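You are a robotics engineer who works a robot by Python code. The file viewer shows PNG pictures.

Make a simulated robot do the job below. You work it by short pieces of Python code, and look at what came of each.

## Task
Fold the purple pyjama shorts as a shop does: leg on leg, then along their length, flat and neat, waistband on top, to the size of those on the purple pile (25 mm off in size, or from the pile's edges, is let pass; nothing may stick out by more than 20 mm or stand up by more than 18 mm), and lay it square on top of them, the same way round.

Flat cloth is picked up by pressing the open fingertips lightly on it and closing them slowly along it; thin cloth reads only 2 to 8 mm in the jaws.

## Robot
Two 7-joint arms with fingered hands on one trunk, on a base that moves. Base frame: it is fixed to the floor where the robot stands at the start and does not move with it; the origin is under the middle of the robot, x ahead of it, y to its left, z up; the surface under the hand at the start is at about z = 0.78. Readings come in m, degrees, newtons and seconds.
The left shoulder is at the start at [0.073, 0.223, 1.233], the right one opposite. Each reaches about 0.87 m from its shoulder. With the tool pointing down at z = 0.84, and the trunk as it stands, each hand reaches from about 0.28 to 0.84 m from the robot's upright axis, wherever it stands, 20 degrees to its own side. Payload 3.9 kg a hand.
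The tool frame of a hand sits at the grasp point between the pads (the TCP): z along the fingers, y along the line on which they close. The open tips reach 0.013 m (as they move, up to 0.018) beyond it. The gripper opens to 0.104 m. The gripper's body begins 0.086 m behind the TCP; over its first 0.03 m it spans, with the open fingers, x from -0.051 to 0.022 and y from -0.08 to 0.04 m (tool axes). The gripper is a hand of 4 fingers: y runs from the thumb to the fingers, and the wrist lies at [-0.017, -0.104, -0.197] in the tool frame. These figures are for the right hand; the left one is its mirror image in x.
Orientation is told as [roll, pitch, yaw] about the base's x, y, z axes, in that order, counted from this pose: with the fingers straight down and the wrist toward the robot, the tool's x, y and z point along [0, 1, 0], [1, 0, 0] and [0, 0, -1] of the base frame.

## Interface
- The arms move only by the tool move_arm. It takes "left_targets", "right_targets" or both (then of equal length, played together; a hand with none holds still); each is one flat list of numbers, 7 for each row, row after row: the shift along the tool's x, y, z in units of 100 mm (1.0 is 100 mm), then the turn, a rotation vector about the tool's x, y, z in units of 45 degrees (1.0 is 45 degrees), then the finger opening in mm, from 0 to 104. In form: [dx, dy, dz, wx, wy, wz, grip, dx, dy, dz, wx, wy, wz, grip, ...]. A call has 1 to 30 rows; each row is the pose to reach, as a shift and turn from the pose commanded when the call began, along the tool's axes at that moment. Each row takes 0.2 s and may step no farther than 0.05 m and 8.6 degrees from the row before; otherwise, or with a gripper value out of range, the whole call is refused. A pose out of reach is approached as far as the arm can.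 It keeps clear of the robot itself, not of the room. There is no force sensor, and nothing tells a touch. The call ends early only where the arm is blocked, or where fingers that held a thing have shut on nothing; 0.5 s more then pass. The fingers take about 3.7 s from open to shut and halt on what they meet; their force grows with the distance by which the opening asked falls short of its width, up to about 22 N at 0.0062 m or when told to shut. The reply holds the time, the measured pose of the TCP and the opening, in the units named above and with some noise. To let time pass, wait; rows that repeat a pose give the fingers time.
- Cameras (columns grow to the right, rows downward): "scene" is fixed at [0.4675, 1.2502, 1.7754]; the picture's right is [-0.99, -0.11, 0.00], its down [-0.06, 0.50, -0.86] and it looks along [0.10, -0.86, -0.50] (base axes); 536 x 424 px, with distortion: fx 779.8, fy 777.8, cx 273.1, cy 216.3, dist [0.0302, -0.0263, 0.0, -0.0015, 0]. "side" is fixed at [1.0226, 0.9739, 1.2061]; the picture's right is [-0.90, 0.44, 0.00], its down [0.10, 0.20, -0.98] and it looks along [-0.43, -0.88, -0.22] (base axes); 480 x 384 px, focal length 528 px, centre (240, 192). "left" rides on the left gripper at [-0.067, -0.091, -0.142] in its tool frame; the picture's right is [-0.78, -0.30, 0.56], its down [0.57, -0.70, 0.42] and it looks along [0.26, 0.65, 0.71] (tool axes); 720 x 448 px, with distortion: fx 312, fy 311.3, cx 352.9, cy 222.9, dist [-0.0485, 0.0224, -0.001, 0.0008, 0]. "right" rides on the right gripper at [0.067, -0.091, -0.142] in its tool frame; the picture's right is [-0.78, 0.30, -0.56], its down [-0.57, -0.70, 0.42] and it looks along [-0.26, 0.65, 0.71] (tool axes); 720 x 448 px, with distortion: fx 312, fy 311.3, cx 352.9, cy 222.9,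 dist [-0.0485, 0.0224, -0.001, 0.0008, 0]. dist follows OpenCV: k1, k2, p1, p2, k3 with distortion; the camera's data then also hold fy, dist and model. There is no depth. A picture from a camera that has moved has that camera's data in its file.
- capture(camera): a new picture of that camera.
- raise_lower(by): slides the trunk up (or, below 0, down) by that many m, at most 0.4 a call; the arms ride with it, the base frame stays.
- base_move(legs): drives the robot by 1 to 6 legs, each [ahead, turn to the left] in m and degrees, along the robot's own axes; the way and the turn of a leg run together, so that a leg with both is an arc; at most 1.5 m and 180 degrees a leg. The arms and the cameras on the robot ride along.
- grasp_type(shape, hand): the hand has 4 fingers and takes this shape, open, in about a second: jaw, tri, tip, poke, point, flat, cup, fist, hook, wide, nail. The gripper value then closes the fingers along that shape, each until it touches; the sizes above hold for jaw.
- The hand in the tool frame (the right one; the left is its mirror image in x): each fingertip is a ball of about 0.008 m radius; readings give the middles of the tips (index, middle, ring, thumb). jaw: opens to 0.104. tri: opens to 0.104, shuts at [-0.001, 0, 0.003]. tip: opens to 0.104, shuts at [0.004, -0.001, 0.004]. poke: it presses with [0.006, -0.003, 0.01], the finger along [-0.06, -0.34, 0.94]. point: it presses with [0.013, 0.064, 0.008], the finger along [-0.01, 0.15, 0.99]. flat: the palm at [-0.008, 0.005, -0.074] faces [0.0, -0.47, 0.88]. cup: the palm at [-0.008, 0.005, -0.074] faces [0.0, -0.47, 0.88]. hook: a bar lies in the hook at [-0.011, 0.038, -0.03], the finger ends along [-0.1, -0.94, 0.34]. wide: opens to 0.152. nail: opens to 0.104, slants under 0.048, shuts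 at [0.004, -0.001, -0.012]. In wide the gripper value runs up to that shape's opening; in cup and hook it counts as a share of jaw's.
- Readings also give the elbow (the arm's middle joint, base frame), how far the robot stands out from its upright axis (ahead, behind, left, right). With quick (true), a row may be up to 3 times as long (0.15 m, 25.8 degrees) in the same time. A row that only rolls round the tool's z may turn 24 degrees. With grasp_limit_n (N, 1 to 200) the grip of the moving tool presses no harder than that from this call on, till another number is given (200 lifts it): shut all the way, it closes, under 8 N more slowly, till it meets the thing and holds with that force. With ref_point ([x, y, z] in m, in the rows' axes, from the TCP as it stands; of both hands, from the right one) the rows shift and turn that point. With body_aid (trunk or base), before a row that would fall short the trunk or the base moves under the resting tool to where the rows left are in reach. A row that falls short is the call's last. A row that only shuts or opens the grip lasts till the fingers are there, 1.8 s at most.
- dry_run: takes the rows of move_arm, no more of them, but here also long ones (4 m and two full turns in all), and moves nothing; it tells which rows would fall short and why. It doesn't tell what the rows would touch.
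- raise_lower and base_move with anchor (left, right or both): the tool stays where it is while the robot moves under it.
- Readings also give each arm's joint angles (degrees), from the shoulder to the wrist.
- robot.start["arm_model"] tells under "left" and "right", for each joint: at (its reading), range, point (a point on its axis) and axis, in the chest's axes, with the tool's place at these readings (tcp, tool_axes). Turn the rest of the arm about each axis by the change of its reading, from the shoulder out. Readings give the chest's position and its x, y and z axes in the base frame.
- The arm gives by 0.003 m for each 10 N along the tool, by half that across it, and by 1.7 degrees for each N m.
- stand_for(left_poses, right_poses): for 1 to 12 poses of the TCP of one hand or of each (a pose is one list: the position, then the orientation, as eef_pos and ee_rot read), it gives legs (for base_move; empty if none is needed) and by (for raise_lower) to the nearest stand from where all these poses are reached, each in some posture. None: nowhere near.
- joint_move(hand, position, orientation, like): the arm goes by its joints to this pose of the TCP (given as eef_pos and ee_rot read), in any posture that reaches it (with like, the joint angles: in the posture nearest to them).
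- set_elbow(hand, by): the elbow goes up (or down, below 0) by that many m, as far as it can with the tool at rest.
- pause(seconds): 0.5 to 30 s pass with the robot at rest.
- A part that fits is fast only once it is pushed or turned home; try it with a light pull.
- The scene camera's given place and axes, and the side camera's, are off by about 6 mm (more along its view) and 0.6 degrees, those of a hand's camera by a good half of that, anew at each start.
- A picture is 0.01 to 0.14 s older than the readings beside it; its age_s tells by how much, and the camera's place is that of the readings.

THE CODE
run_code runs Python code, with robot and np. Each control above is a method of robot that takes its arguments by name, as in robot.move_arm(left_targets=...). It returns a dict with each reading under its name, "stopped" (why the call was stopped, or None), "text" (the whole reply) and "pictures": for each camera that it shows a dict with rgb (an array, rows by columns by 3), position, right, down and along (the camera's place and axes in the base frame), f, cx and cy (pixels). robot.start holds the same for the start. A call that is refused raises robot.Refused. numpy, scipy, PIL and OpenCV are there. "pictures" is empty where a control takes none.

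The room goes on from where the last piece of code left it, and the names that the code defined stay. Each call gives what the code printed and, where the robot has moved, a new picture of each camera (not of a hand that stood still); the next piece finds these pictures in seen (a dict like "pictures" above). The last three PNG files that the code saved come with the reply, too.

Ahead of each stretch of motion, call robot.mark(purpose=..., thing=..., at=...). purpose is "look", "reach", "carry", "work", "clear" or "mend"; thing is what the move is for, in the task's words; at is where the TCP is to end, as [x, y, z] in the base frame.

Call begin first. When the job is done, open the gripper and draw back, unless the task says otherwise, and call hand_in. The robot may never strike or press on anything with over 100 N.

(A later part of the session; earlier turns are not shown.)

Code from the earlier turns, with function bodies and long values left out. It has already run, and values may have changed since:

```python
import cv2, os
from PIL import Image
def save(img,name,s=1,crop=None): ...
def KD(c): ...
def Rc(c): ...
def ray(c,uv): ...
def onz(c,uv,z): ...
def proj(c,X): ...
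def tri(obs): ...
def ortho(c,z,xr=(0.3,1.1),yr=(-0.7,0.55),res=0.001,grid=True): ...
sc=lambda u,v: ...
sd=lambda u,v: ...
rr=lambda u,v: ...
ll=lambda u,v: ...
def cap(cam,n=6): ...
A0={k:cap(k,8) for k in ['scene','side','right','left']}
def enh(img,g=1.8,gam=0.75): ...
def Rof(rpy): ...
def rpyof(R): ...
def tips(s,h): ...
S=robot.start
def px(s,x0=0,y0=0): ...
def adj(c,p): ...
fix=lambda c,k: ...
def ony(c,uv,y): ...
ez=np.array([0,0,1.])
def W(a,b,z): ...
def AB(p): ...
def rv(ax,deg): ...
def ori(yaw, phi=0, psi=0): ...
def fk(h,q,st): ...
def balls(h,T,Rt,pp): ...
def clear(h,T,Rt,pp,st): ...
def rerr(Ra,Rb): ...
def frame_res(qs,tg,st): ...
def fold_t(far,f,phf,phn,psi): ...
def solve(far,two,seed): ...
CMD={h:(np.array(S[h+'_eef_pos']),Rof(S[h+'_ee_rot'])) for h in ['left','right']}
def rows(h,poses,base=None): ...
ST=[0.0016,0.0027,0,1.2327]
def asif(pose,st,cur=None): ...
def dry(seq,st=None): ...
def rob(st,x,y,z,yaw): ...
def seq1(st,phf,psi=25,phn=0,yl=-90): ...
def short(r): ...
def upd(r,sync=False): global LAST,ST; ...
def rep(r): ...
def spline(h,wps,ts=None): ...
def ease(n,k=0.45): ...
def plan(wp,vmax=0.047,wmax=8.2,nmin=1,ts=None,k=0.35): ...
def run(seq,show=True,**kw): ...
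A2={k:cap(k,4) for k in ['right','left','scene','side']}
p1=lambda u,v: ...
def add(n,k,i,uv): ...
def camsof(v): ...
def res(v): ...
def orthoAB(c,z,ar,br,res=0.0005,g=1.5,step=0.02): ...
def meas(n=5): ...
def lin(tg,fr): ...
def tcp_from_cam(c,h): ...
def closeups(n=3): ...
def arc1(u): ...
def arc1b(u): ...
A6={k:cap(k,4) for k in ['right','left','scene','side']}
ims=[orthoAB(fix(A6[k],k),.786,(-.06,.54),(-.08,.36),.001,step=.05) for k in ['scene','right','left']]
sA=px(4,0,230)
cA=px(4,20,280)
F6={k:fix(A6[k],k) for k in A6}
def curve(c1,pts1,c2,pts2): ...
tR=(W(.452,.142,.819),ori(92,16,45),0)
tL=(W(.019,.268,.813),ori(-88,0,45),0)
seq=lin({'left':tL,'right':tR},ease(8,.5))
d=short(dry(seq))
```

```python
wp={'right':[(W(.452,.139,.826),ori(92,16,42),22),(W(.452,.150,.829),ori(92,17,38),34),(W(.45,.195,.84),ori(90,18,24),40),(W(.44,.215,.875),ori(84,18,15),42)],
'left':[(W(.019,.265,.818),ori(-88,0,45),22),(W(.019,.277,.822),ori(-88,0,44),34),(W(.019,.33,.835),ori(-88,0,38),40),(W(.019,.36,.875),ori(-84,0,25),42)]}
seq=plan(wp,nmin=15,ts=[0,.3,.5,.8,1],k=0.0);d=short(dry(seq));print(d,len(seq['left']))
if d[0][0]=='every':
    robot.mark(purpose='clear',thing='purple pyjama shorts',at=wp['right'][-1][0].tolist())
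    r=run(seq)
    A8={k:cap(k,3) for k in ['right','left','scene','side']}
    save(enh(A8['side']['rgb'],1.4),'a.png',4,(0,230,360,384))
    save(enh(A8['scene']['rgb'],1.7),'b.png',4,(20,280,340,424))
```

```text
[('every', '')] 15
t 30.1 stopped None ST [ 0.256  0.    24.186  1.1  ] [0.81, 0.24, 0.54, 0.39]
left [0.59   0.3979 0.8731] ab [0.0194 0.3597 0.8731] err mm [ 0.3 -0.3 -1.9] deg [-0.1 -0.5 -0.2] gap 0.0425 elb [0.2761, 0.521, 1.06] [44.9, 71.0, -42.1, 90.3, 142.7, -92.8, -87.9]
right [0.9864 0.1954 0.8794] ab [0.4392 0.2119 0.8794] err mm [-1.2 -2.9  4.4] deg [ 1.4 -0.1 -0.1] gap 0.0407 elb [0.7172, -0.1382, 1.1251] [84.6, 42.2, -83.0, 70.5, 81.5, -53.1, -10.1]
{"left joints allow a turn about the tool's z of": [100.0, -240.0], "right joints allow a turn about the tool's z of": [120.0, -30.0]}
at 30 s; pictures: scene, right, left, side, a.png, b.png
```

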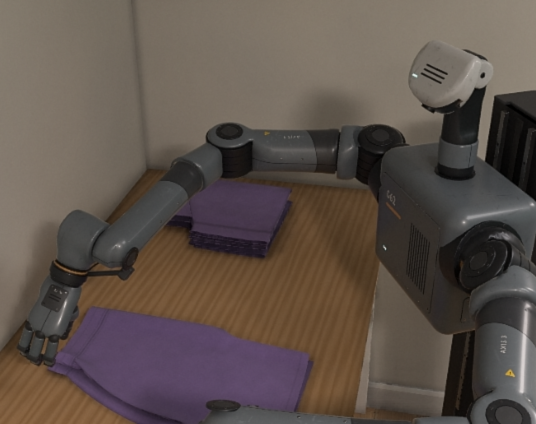

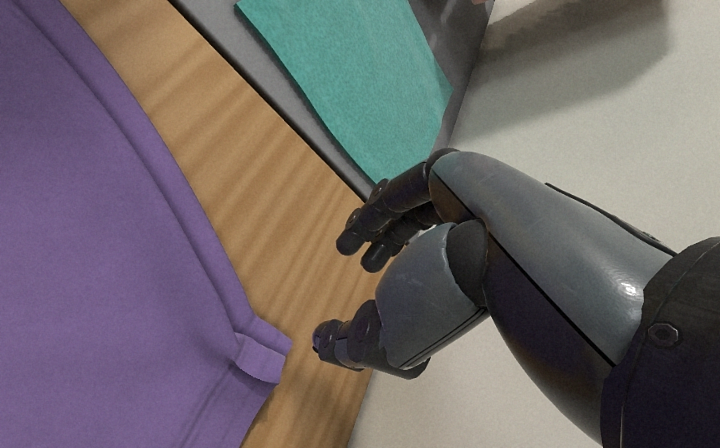

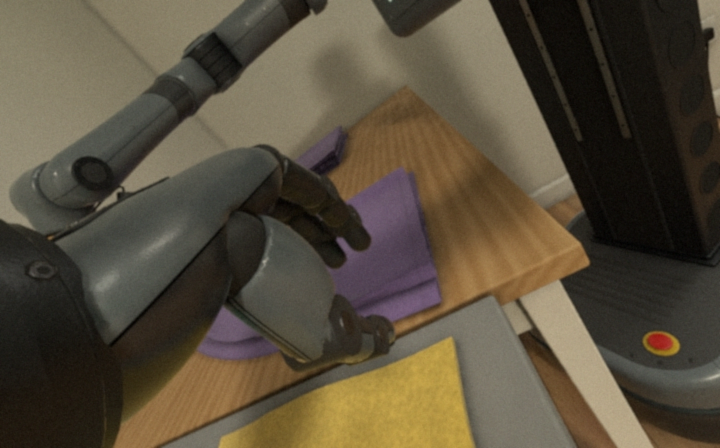

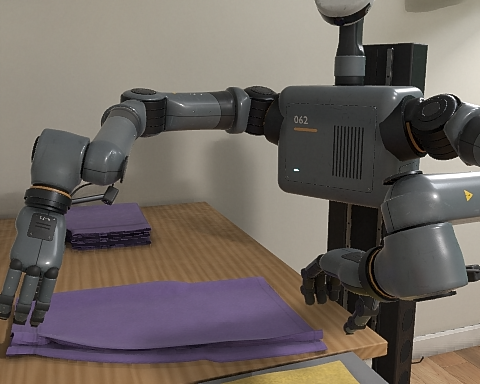

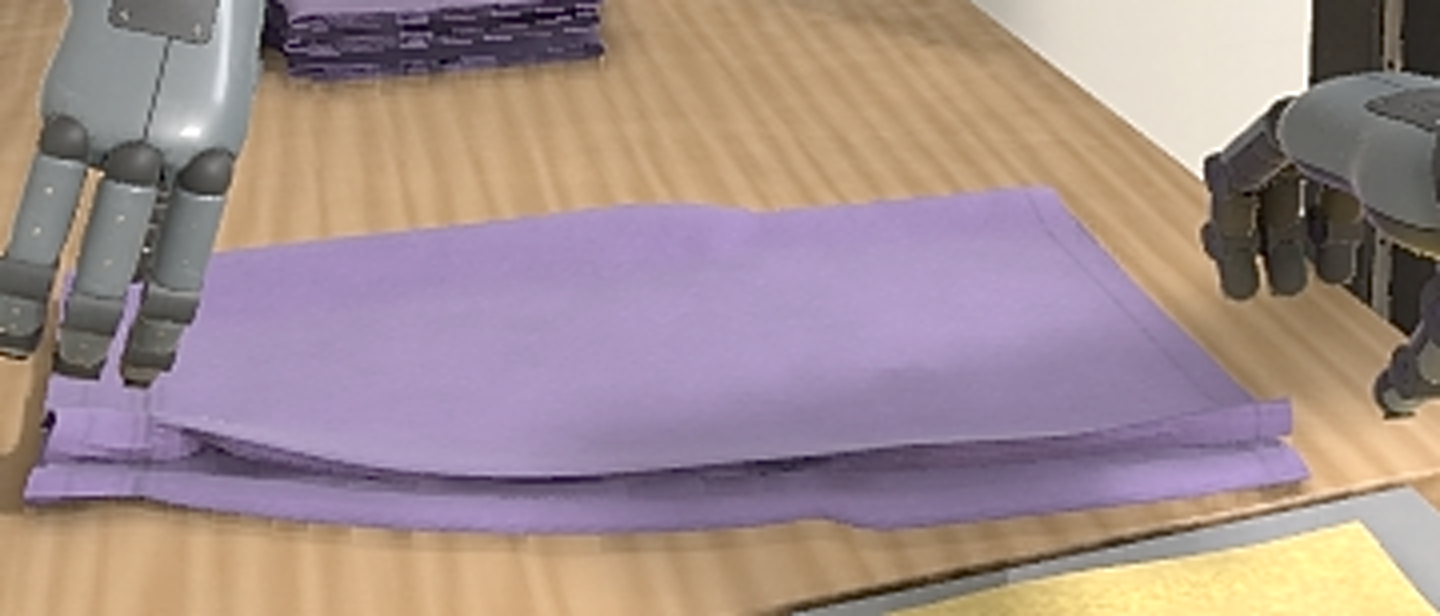

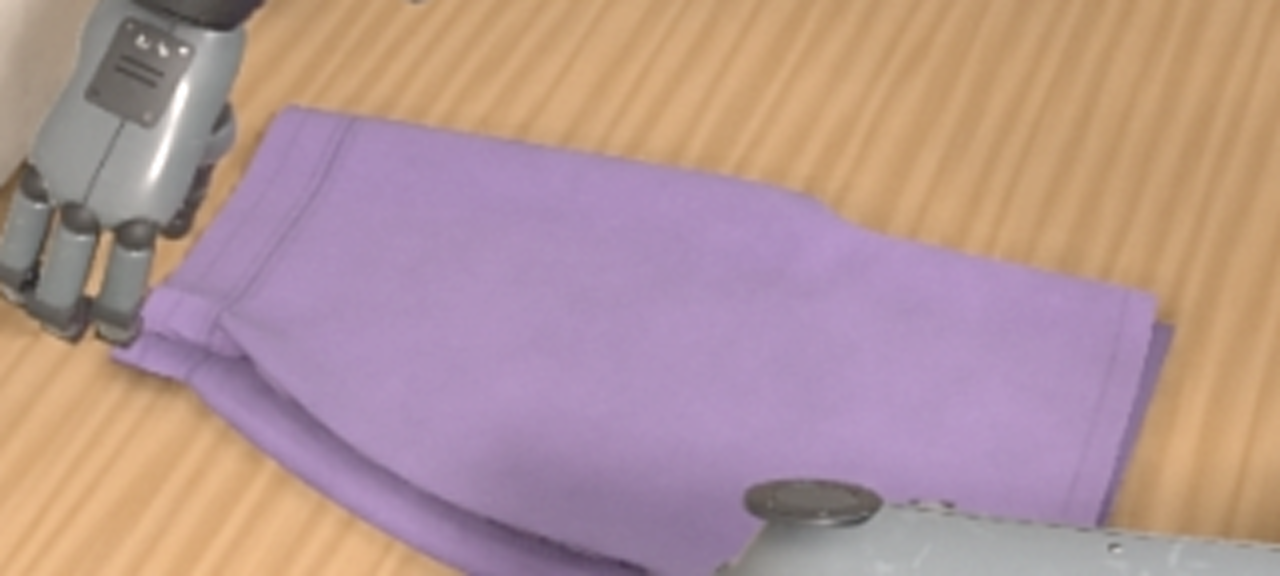

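```python
A8={k:cap(k,6) for k in ['right','left','scene','side']}
z=lambda im,c,s:cv2.resize(im[c[1]:c[3],c[0]:c[2]],None,fx=s,fy=s,interpolation=cv2.INTER_CUBIC)
Image.fromarray(np.hstack([z(enh(A8['right']['rgb'],1.8),(180,280,320,440),5),z(enh(A8['left']['rgb'],2.0),(330,170,470,330),5)])).save('a.png')
Image.fromarray(np.vstack([np.hstack([z(enh(A8['side']['rgb'],1.5),(0,320,70,365),10),z(enh(A8['side']['rgb'],1.5),(265,315,335,360),10)]),np.hstack([z(enh(A8['scene']['rgb'],1.8),(40,340,110,385),10),np.zeros((450,700,3),np.uint8)])])).save('b.png')
ims=[orthoAB(fix(A8[k],k),.792,(-.06,.54),(-.08,.36),.001,step=.05) for k in ['scene','right','side']]
Image.fromarray(np.hstack(ims)).save('c.png')
```

```text
at 30 s; pictures: a.png, b.png, c.png
```

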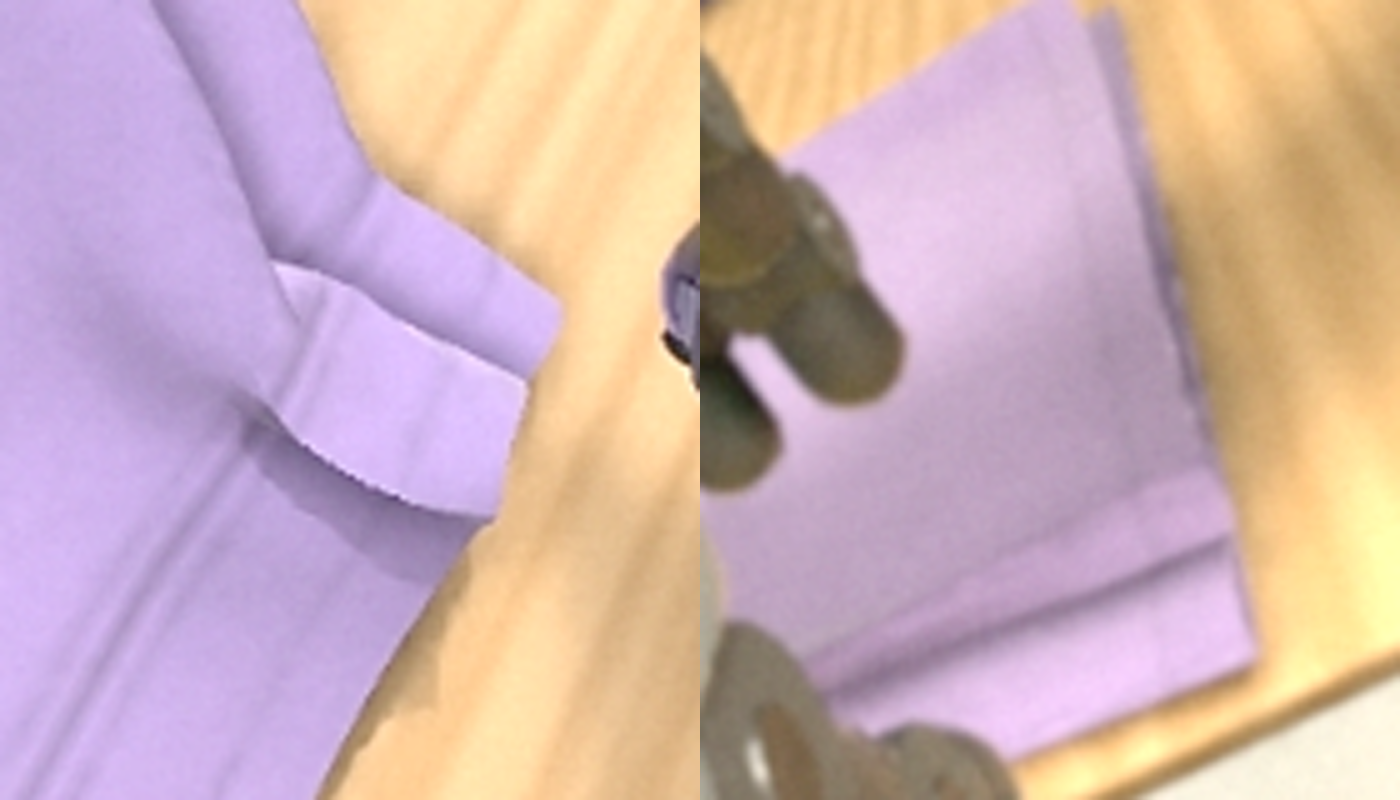

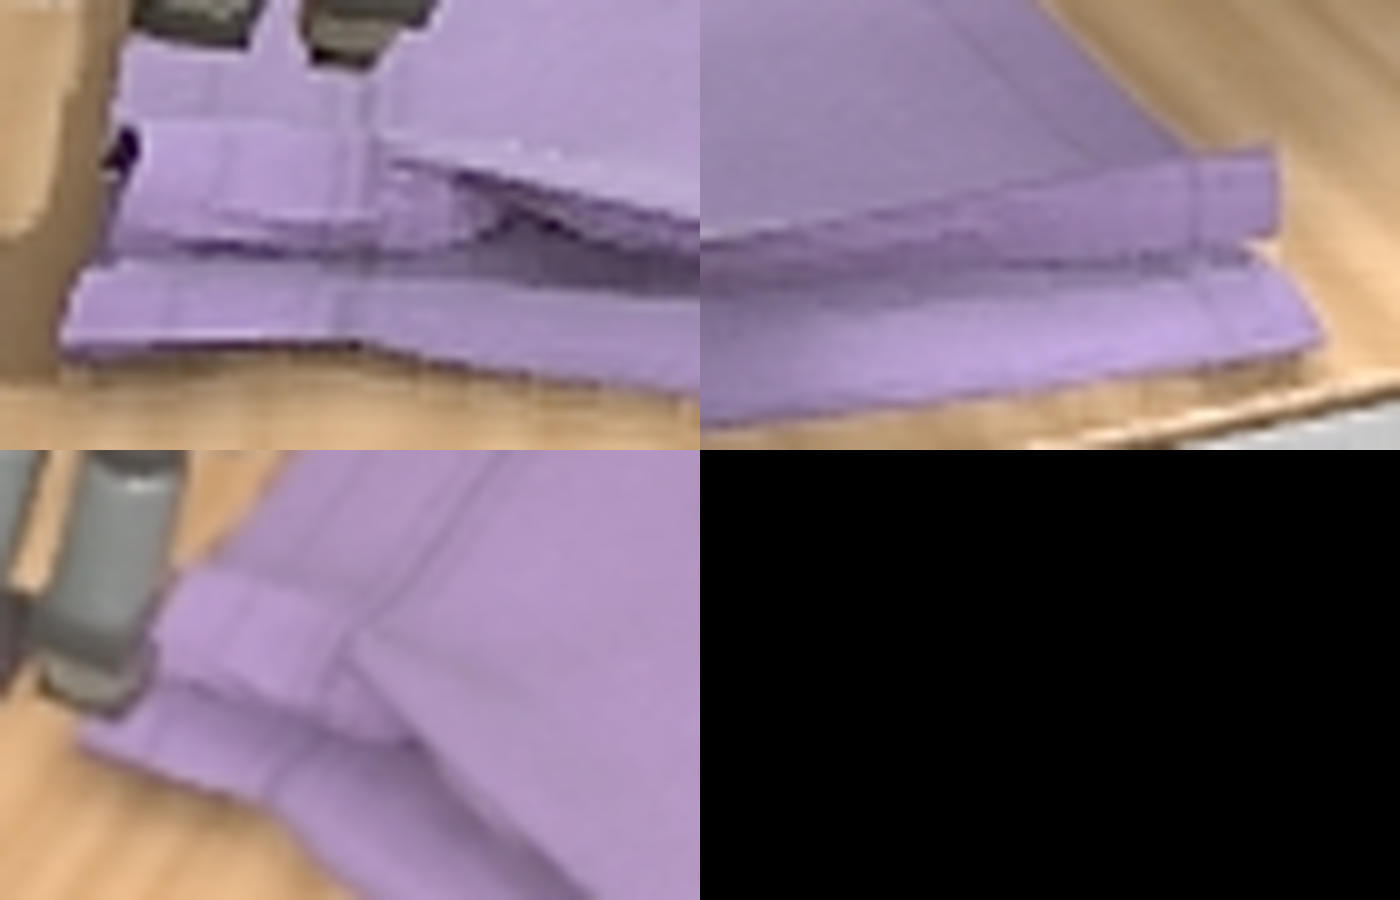

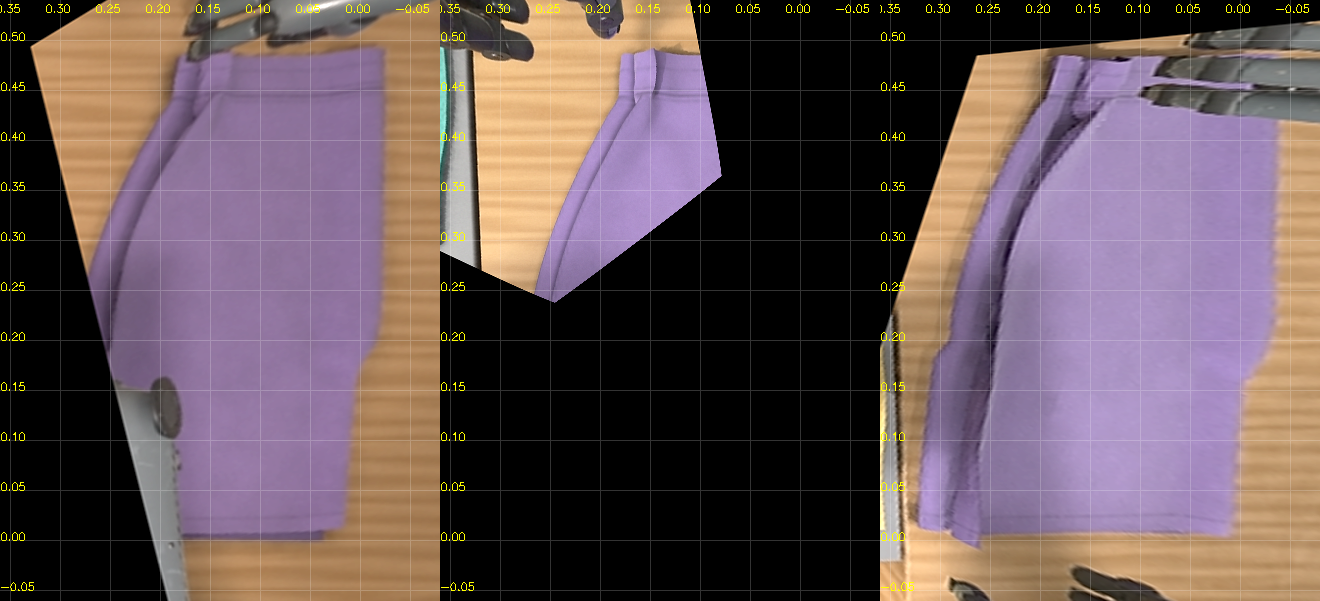

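```python
F8={k:fix(A8[k],k) for k in A8}
ra=px(5,180,280);la=lambda u,v:px(5,330,170)(u-700,v);s1=px(10,0,320);s2=lambda u,v:px(10,265,315)(u-700,v);c1=lambda u,v:px(10,40,340)(u,v-450)
for n,ob in dict(hook_in_top=[('right',ra(495,517)),('side',s1(135,120)),('scene',c1(205,565))],
 hook_in_seam=[('right',ra(268,405)),('side',s1(380,130)),('scene',c1(355,612))],
 hook_out_seam=[('right',ra(328,278)),('side',s1(368,215)),('scene',c1(318,712))],
 low_corner=[('right',ra(562,312)),('side',s1(62,345)),('scene',c1(78,738))],
 hem_top=[('left',la(1205,462)),('side',s2(1278,150))],hem_base=[('left',la(1233,535)),('side',s2(1280,238))],hem_low=[('left',la(1256,660)),('side',s2(1325,342))],
 hemin=[('left',la(1075,-5)),('side',sA(1047,187)),('scene',cA(1155,293))]).items():
    X,e=tri([(F8[k],uv) for k,uv in ob]);print(n,AB(X),e)
```

```text
hook_in_top [0.4747 0.1478 0.8113] [0.0021, 0.0007, 0.0025]
hook_in_seam [0.4402 0.1488 0.8048] [0.0002, 0.0012, 0.0014]
hook_out_seam [0.4414 0.1663 0.7975] [0.0011, 0.0006, 0.0013]
low_corner [0.4857 0.1781 0.7906] [0.0012, 0.0009, 0.0003]
hem_top [-0.0007  0.279   0.7999] [0.0012, 0.0012]
hem_base [0.0017 0.2854 0.7881] [0.0011, 0.0011]
hem_low [0.0054 0.3088 0.7827] [0.0011, 0.0011]
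hemin [0.0081 0.0158 0.7897] [0.0072, 0.004, 0.006]
at 30 s; pictures: none, as the robot has not moved
```

```python
for h in CMD: print(h,tcp_from_cam(A8[h],h),LAST[h+'_eef_pos'],CMD[h][0])
def resync(h,A=None,keep=None):
    c=A[h] if A else cap(h,6)
    M=Rc(c).T@Rc(A0[h]);CMD[h]=(tcp_from_cam(c,h),M@Rof(S[h+'_ee_rot']))
for h in CMD:
    old=CMD[h];resync(h,A8);print(np.degrees(rerr(CMD[h][1],old[1])),np.degrees(rerr(CMD[h][1],Rof(LAST[h+'_ee_rot']))))
wp={'right':[(W(.447,.15,.862),ori(87,10,0),22),(W(.452,.098,.822),ori(90,5,-9),16)],
'left':[(W(.02,.30,.858),ori(-88,0,5),26),(W(.022,.25,.822),ori(-90,0,-10),22)]}
seq=plan(wp,nmin=8);d=short(dry(seq));print(d,len(seq['left']))
if d[0][0]=='every':
    robot.mark(purpose='mend',thing='curled corners of the purple pyjama shorts',at=wp['right'][-1][0].tolist())
    r=run(seq);print(r['left_fingertips'],r['right_fingertips'])
    A9=closeups()
```

```text
left [0.5892 0.3978 0.8731] [0.59, 0.3979, 0.8731] [0.5897 0.3982 0.875 ]
right [0.987  0.1945 0.8795] [0.9864, 0.1954, 0.8794] [0.9876 0.1983 0.875 ]
[ 0.0446 -0.5832 -0.1665] [ 0.1026 -0.0488  0.0283]
[ 1.3283 -0.1987 -0.1726] [-0.0578 -0.0867 -0.056 ]
[('every', '')] 8
t 32.2 stopped None ST [ 0.256 -0.    24.186  1.1  ] [0.75, 0.24, 0.52, 0.49]
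left [0.5785 0.2889 0.8226] ab [0.0225 0.2501 0.8226] err mm [0.5 0.1 0.6] deg [-0.3  0.3  0. ] gap 0.0223 elb [0.2959, 0.5198, 1.0691] [51.9, 70.1, -55.8, 127.3, 103.8, -74.3, -58.9]
right [0.9841 0.0818 0.8208] ab [0.4521 0.099  0.8208] err mm [ 0.3  1.  -1.2] deg [ 0.4 -0.2  0. ] gap 0.0169 elb [0.6958, -0.267, 1.0752] [62.1, 62.0, -65.1, 78.9, 111.5, -41.1, -44.4]
{"left joints allow a turn about the tool's z of": [150.0, -50.0], "right joints allow a turn about the tool's z of": [10.0, -50.0]}
[[-0.0074, 0.0175, 0.003], [0.0113, 0.0196, 0.0038], [0.0309, 0.0193, -0.0002], [0.0004, -0.0161, 0.0023]] [[0.0074, 0.0126, 0.0028], [-0.0111, 0.016, 0.0044], [-0.031, 0.0159, -0.0006], [0.0003, -0.011, 0.0009]]
at 32 s; pictures: scene, right, left, side, a.png
```

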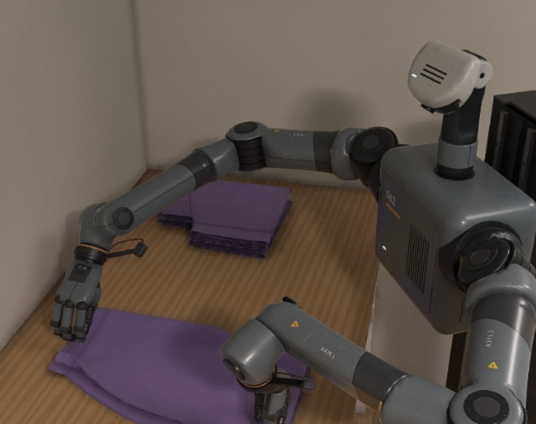

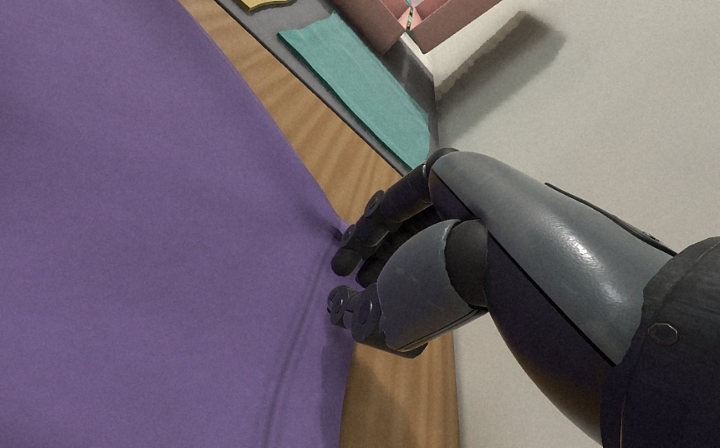

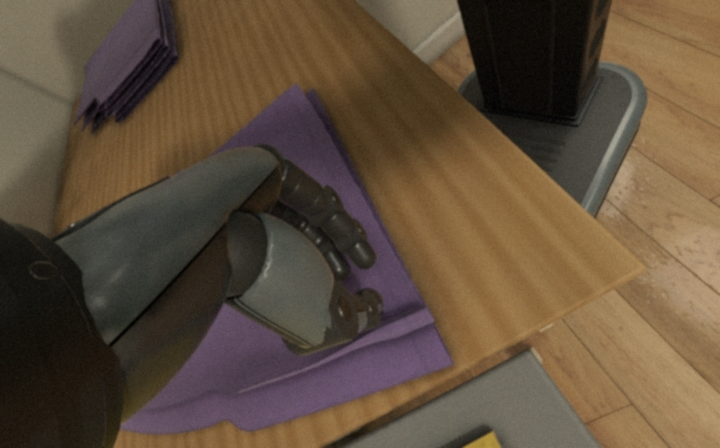

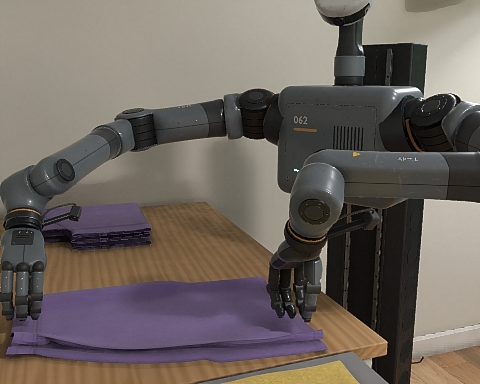

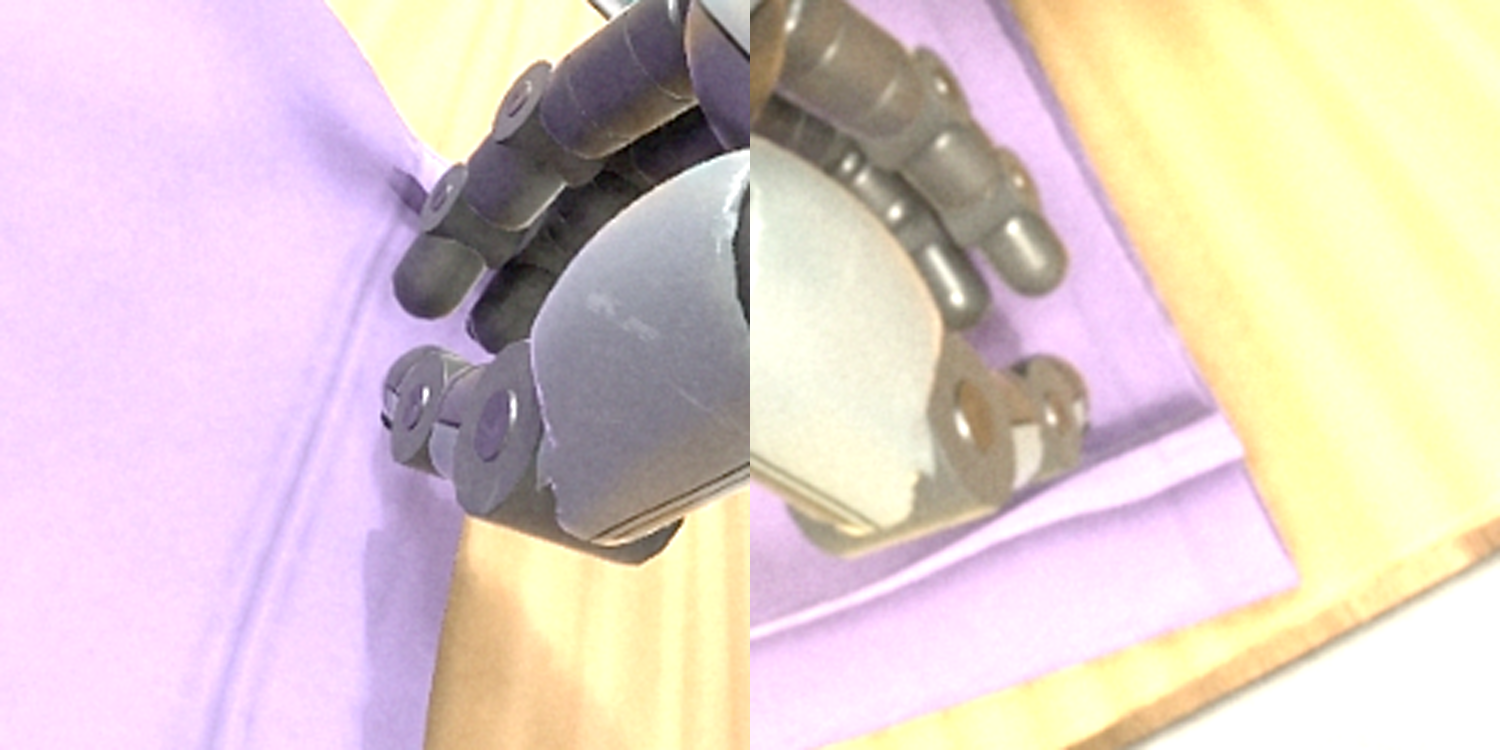

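```python
def tipm(h,g):
    sg=1 if h=='right' else -1
    return np.array([0,-(g/2000+.008),.002]),np.array([.009*sg,g/2000+.008,.0037]),np.array([-.011*sg,g/2000+.008,.0038])
def pinned(h,digit,pos,g,yaw,phi,dzo):
    # pose that keeps one digit (0 thumb, 1 index) at pos, with the other side dzo higher
    T=tipm(h,g);best=None
    for ps in np.arange(-20,20,.1):
        R=ori(yaw,phi,ps);e=abs((R@(T[1-digit]-T[digit]))[2]-dzo)
        if best is None or e<best[0]: best=(e,R)
    return (pos-best[1]@T[digit],best[1],g)
pin=W(.452,.086,.7963)
sR=[pinned('right',0,pin+ez*d,16,90,5,.003) for d in(.012,.004,0,0)]+[pinned('right',0,pin,g,90,5,.003) for g in np.linspace(22,104,15)]
RL=ori(-90,0,-10)
sL=[(W(.022,.25,z_),RL,22) for z_ in (.813,.806,.8035,.8035)]+[(W(.022,.25+.075*u,.8035+.002*u**3),RL,22) for u in ease(15,.3)]
print(tips({'left_eef_pos':sL[5][0],'left_ee_rot':rpyof(RL),'left_fingertips':r['left_fingertips']},'left'))
seq={'left':sL,'right':sR};d=short(dry(seq));print(d)
if d[0][0]=='every':
    robot.mark(purpose='mend',thing='curled corners of the purple pyjama shorts',at=sR[-1][0].tolist())
    r=run(seq);print([AB(x) for x in tips(r,'right')],[AB(x) for x in tips(r,'left')])
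    A9=closeups()
    save(enh(A9['side']['rgb'],1.4),'b.png',4,(0,230,360,384))
```

```text
[[0.5694 0.2805 0.7975]
 [0.5877 0.2761 0.7964]
 [0.607  0.2731 0.8003]
 [0.5815 0.3122 0.804 ]]
[('every', '')]
t 36.5 stopped None ST [ 0.256  0.    24.179  1.1  ] [0.79, 0.24, 0.54, 0.44]
left [0.5881 0.3633 0.8057] ab [0.0221 0.3252 0.8057] err mm [0.1 0.1 0.2] deg [-0.3  0.4  0. ] gap 0.0234 elb [0.2799, 0.523, 1.0708] [49.1, 72.7, -54.2, 117.4, 107.0, -77.1, -71.9]
right [0.9901 0.1286 0.8001] ab [0.4518 0.1462 0.8001] err mm [ 0.   0.4 -0.9] deg [ 0. -0. -0.] gap 0.094 elb [0.7119, -0.2049, 1.0721] [68.6, 50.6, -71.2, 68.4, 105.2, -44.1, -38.5]
{"left joints allow a turn about the tool's z of": [140.0, -160.0], "right joints allow a turn about the tool's z of": [10.0, -30.0]}
[array([0.4401, 0.2036, 0.7987]), array([0.464 , 0.2047, 0.7995]), array([0.4875, 0.2066, 0.8055]), array([0.451 , 0.0856, 0.7969])] [array([0.0138, 0.3073, 0.7986]), array([0.0334, 0.3065, 0.7986]), array([0.053 , 0.3061, 0.8025]), array([0.0216, 0.3455, 0.8058])]
at 37 s; pictures: scene, right, left, side, a.png, b.png
```

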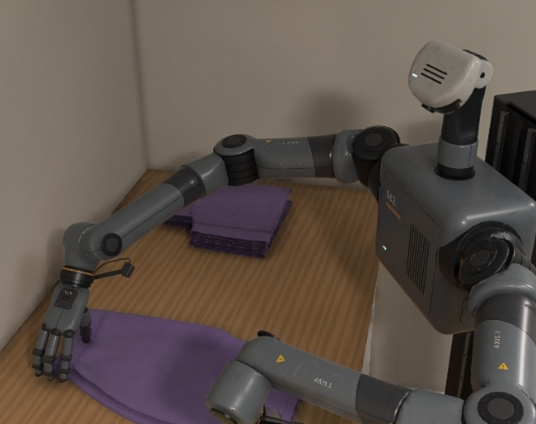

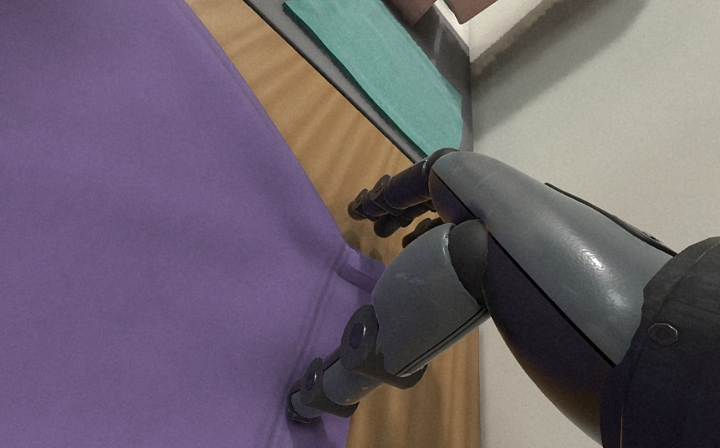

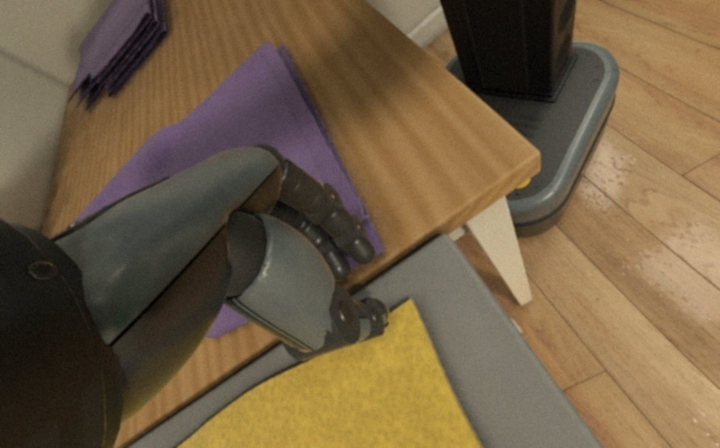

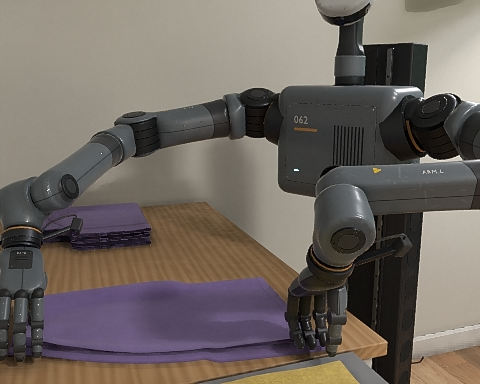

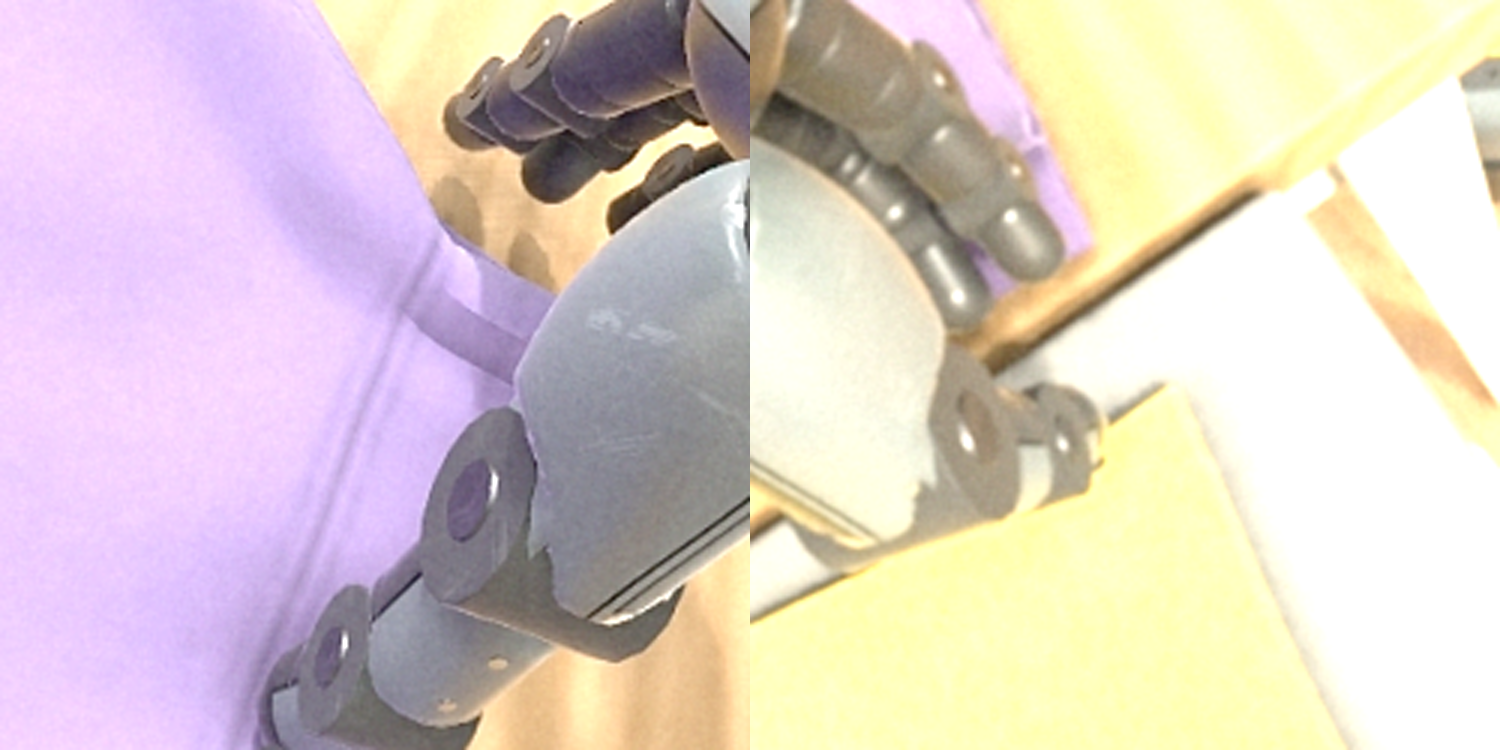

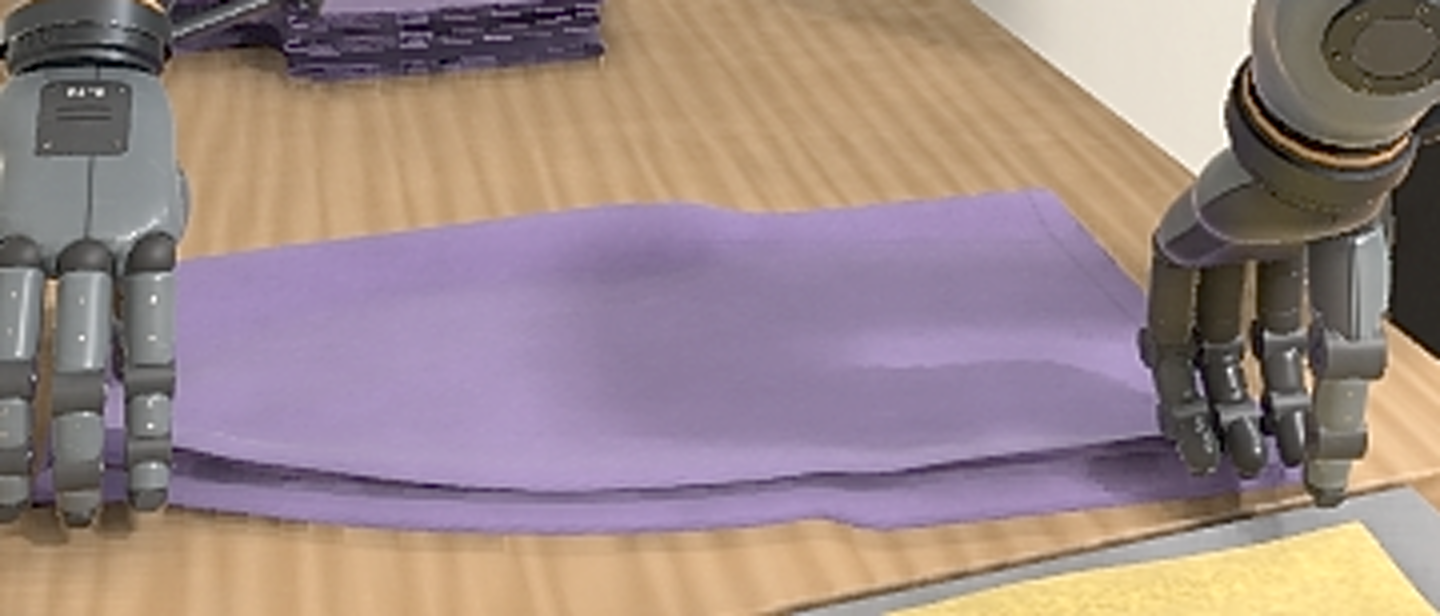

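```python
wp={'right':[(W(.45,.146,.83),ori(88,6,-3),100),(W(.40,.15,.89),ori(70,6,0),85)],
'left':[(W(.02,.327,.835),ori(-88,0,-8),25),(W(.0,.345,.885),ori(-65,0,0),36)]}
seq=plan(wp,nmin=6);d=short(dry(seq));print(d,len(seq['left']))
if d[0][0]=='every':
    robot.mark(purpose='clear',thing='purple pyjama shorts',at=wp['right'][-1][0].tolist())
    r=run(seq)
    A10={k:cap(k,5) for k in ['right','left','scene','side']}
    save(enh(A10['side']['rgb'],1.4),'a.png',4,(0,230,360,384))
    Image.fromarray(np.hstack([z(enh(A10['right']['rgb'],1.6),(150,100,400,350),3),z(enh(A10['left']['rgb'],1.6),(300,60,550,310),3)])).save('b.png')
    ims=[orthoAB(fix(A10[k],k),.79,(-.06,.54),(-.08,.36),.001,step=.05) for k in ['scene','right','left']]
    Image.fromarray(np.hstack(ims)).save('c.png')
```

```text
[('every', '')] 6
t 40.5 stopped None ST [ 0.257  0.    24.192  1.1  ] [0.76, 0.24, 0.57, 0.49]
left [0.5702 0.3864 0.8851] ab [0.0013 0.3457 0.8851] err mm [1.3 0.5 0.1] deg [ 0.1  0.1 -0. ] gap 0.036 elb [0.209, 0.5242, 1.1339] [45.6, 91.0, -44.2, 121.9, 126.4, -66.1, -61.6]
right [0.9398 0.1406 0.8895] ab [0.4004 0.1514 0.8895] err mm [ 0.6  1.3 -0.5] deg [ 0.2 -0.3 -0. ] gap 0.0839 elb [0.702, -0.2559, 1.134] [77.8, 64.9, -81.1, 98.6, 75.4, -40.9, 18.5]
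{"left joints allow a turn about the tool's z of": [150.0, -50.0], "right joints allow a turn about the tool's z of": [160.0, -80.0]}
at 41 s; pictures: scene, right, left, side, a.png, b.png, c.png
```

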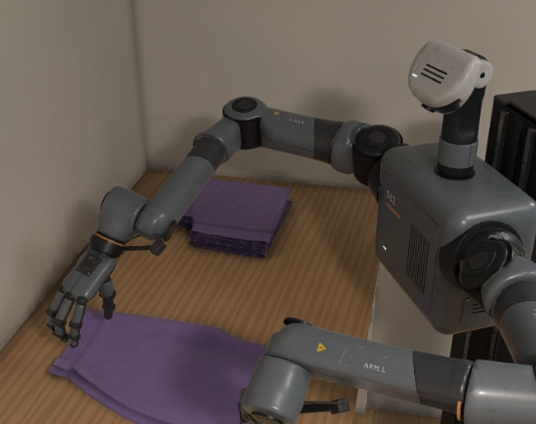

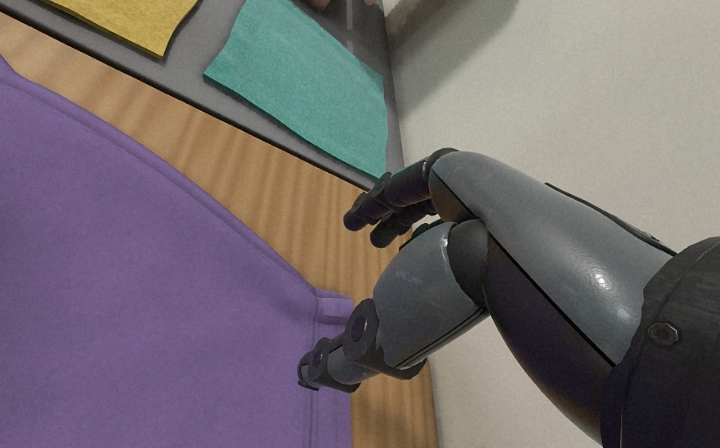

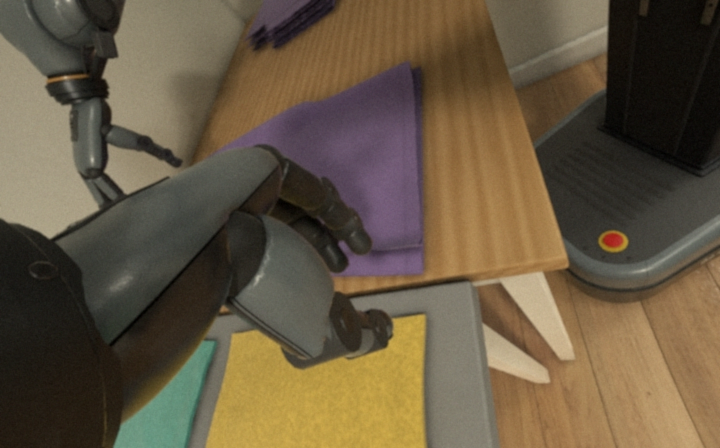

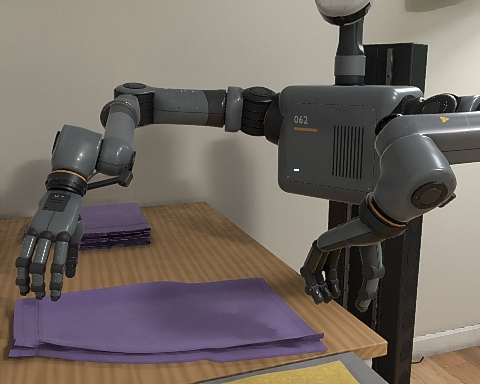

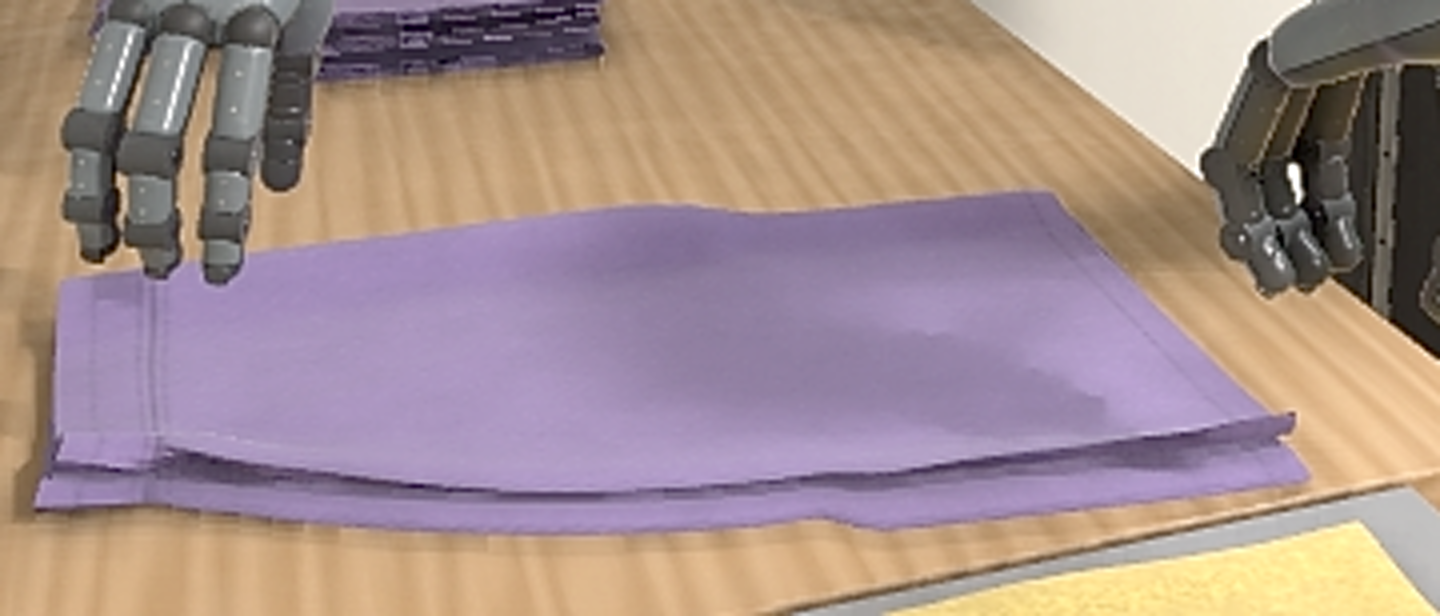

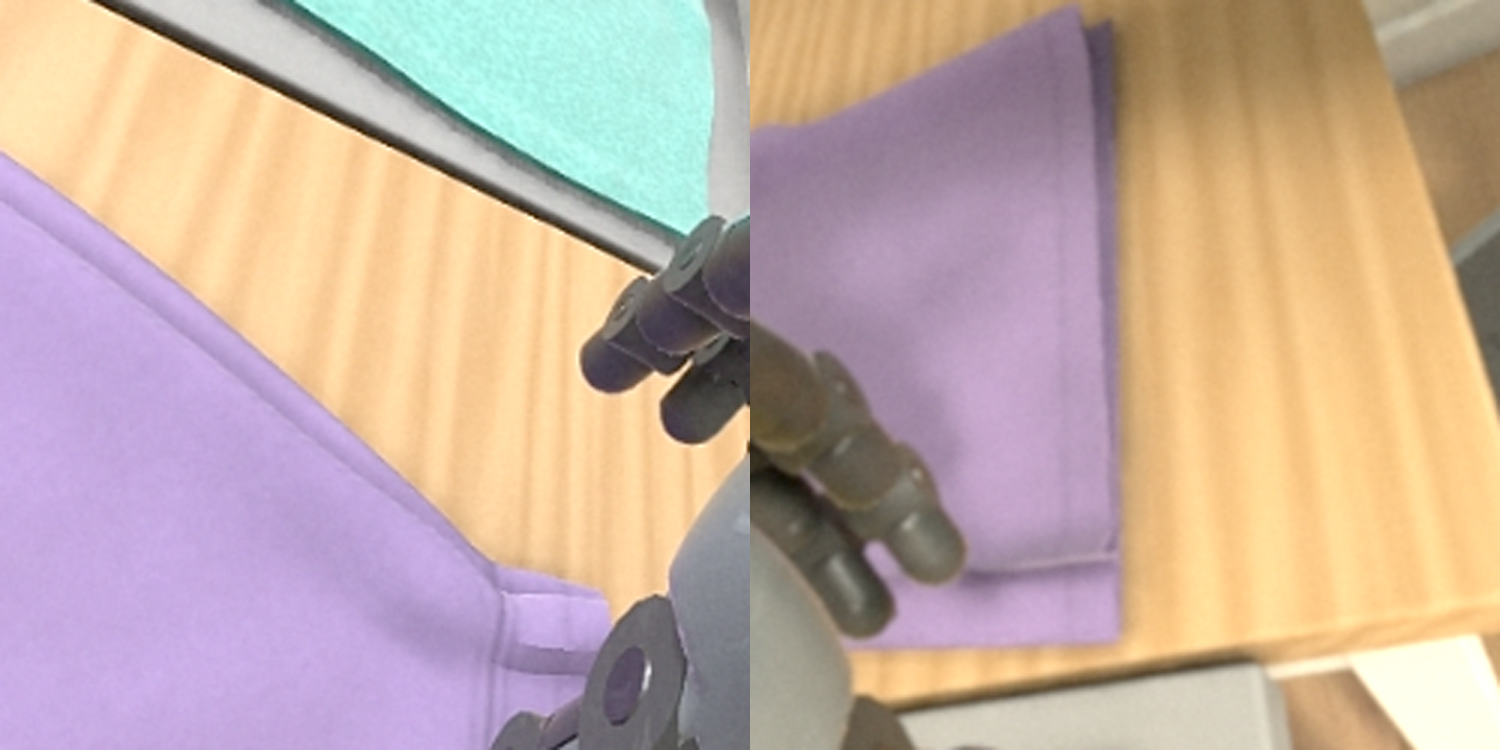

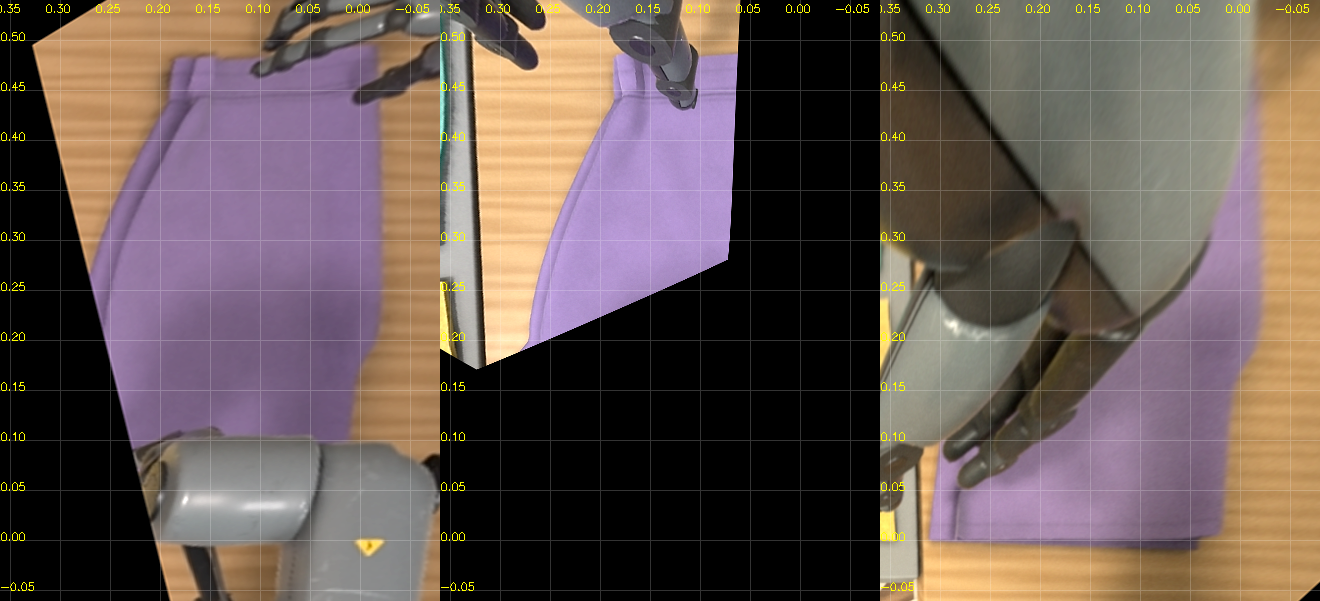

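```python
X,e=tri([(fix(A10['left'],'left'),(612,241)),(fix(A8['left'],'left'),(661,343))]);print(X,e)
def inrob(X): return rv(ez,-ST[2])@(X-[ST[0],ST[1],0])
print('button',inrob(X))
zb=X[2]-0.01
def orthoRob(c,zz):
    xs=np.arange(.45,-.45,-.002);Xx,Yy=np.meshgrid(xs,xs,indexing='ij')
    Pp=np.stack([Xx,Yy,np.full_like(Xx,zz)],-1)@rv(ez,ST[2]).T+[ST[0],ST[1],0]
    uv=proj(c,Pp).reshape(*Xx.shape,2).astype(np.float32);im=enh(cv2.remap(c['rgb'],uv[...,0],uv[...,1],cv2.INTER_CUBIC),1.5)
    for v in np.arange(-.4,.41,.1):
        k=int(round((.45-v)/.002));cv2.line(im,(0,k),(450,k),(255,255,255),1);cv2.line(im,(k,0),(k,450),(255,255,255),1);cv2.putText(im,'%.1f'%v,(0,k),0,.4,(255,0,0));cv2.putText(im,'%.1f'%v,(k,12),0,.4,(255,0,0))
    return im
Image.fromarray(np.hstack([orthoRob(fix(A[ 'left'],'left'),zb) for A in (A10,A9,A2)])).save('a.png')
print('leg',onz(fix(A10['left'],'left'),(565,359),0))
```

```text
[0.3267 0.1635 0.2342] [0.001, 0.001]
button [0.1308 0.1202 0.2342]
leg [0.4985 0.3538 0.    ]
at 41 s; pictures: a.png
```

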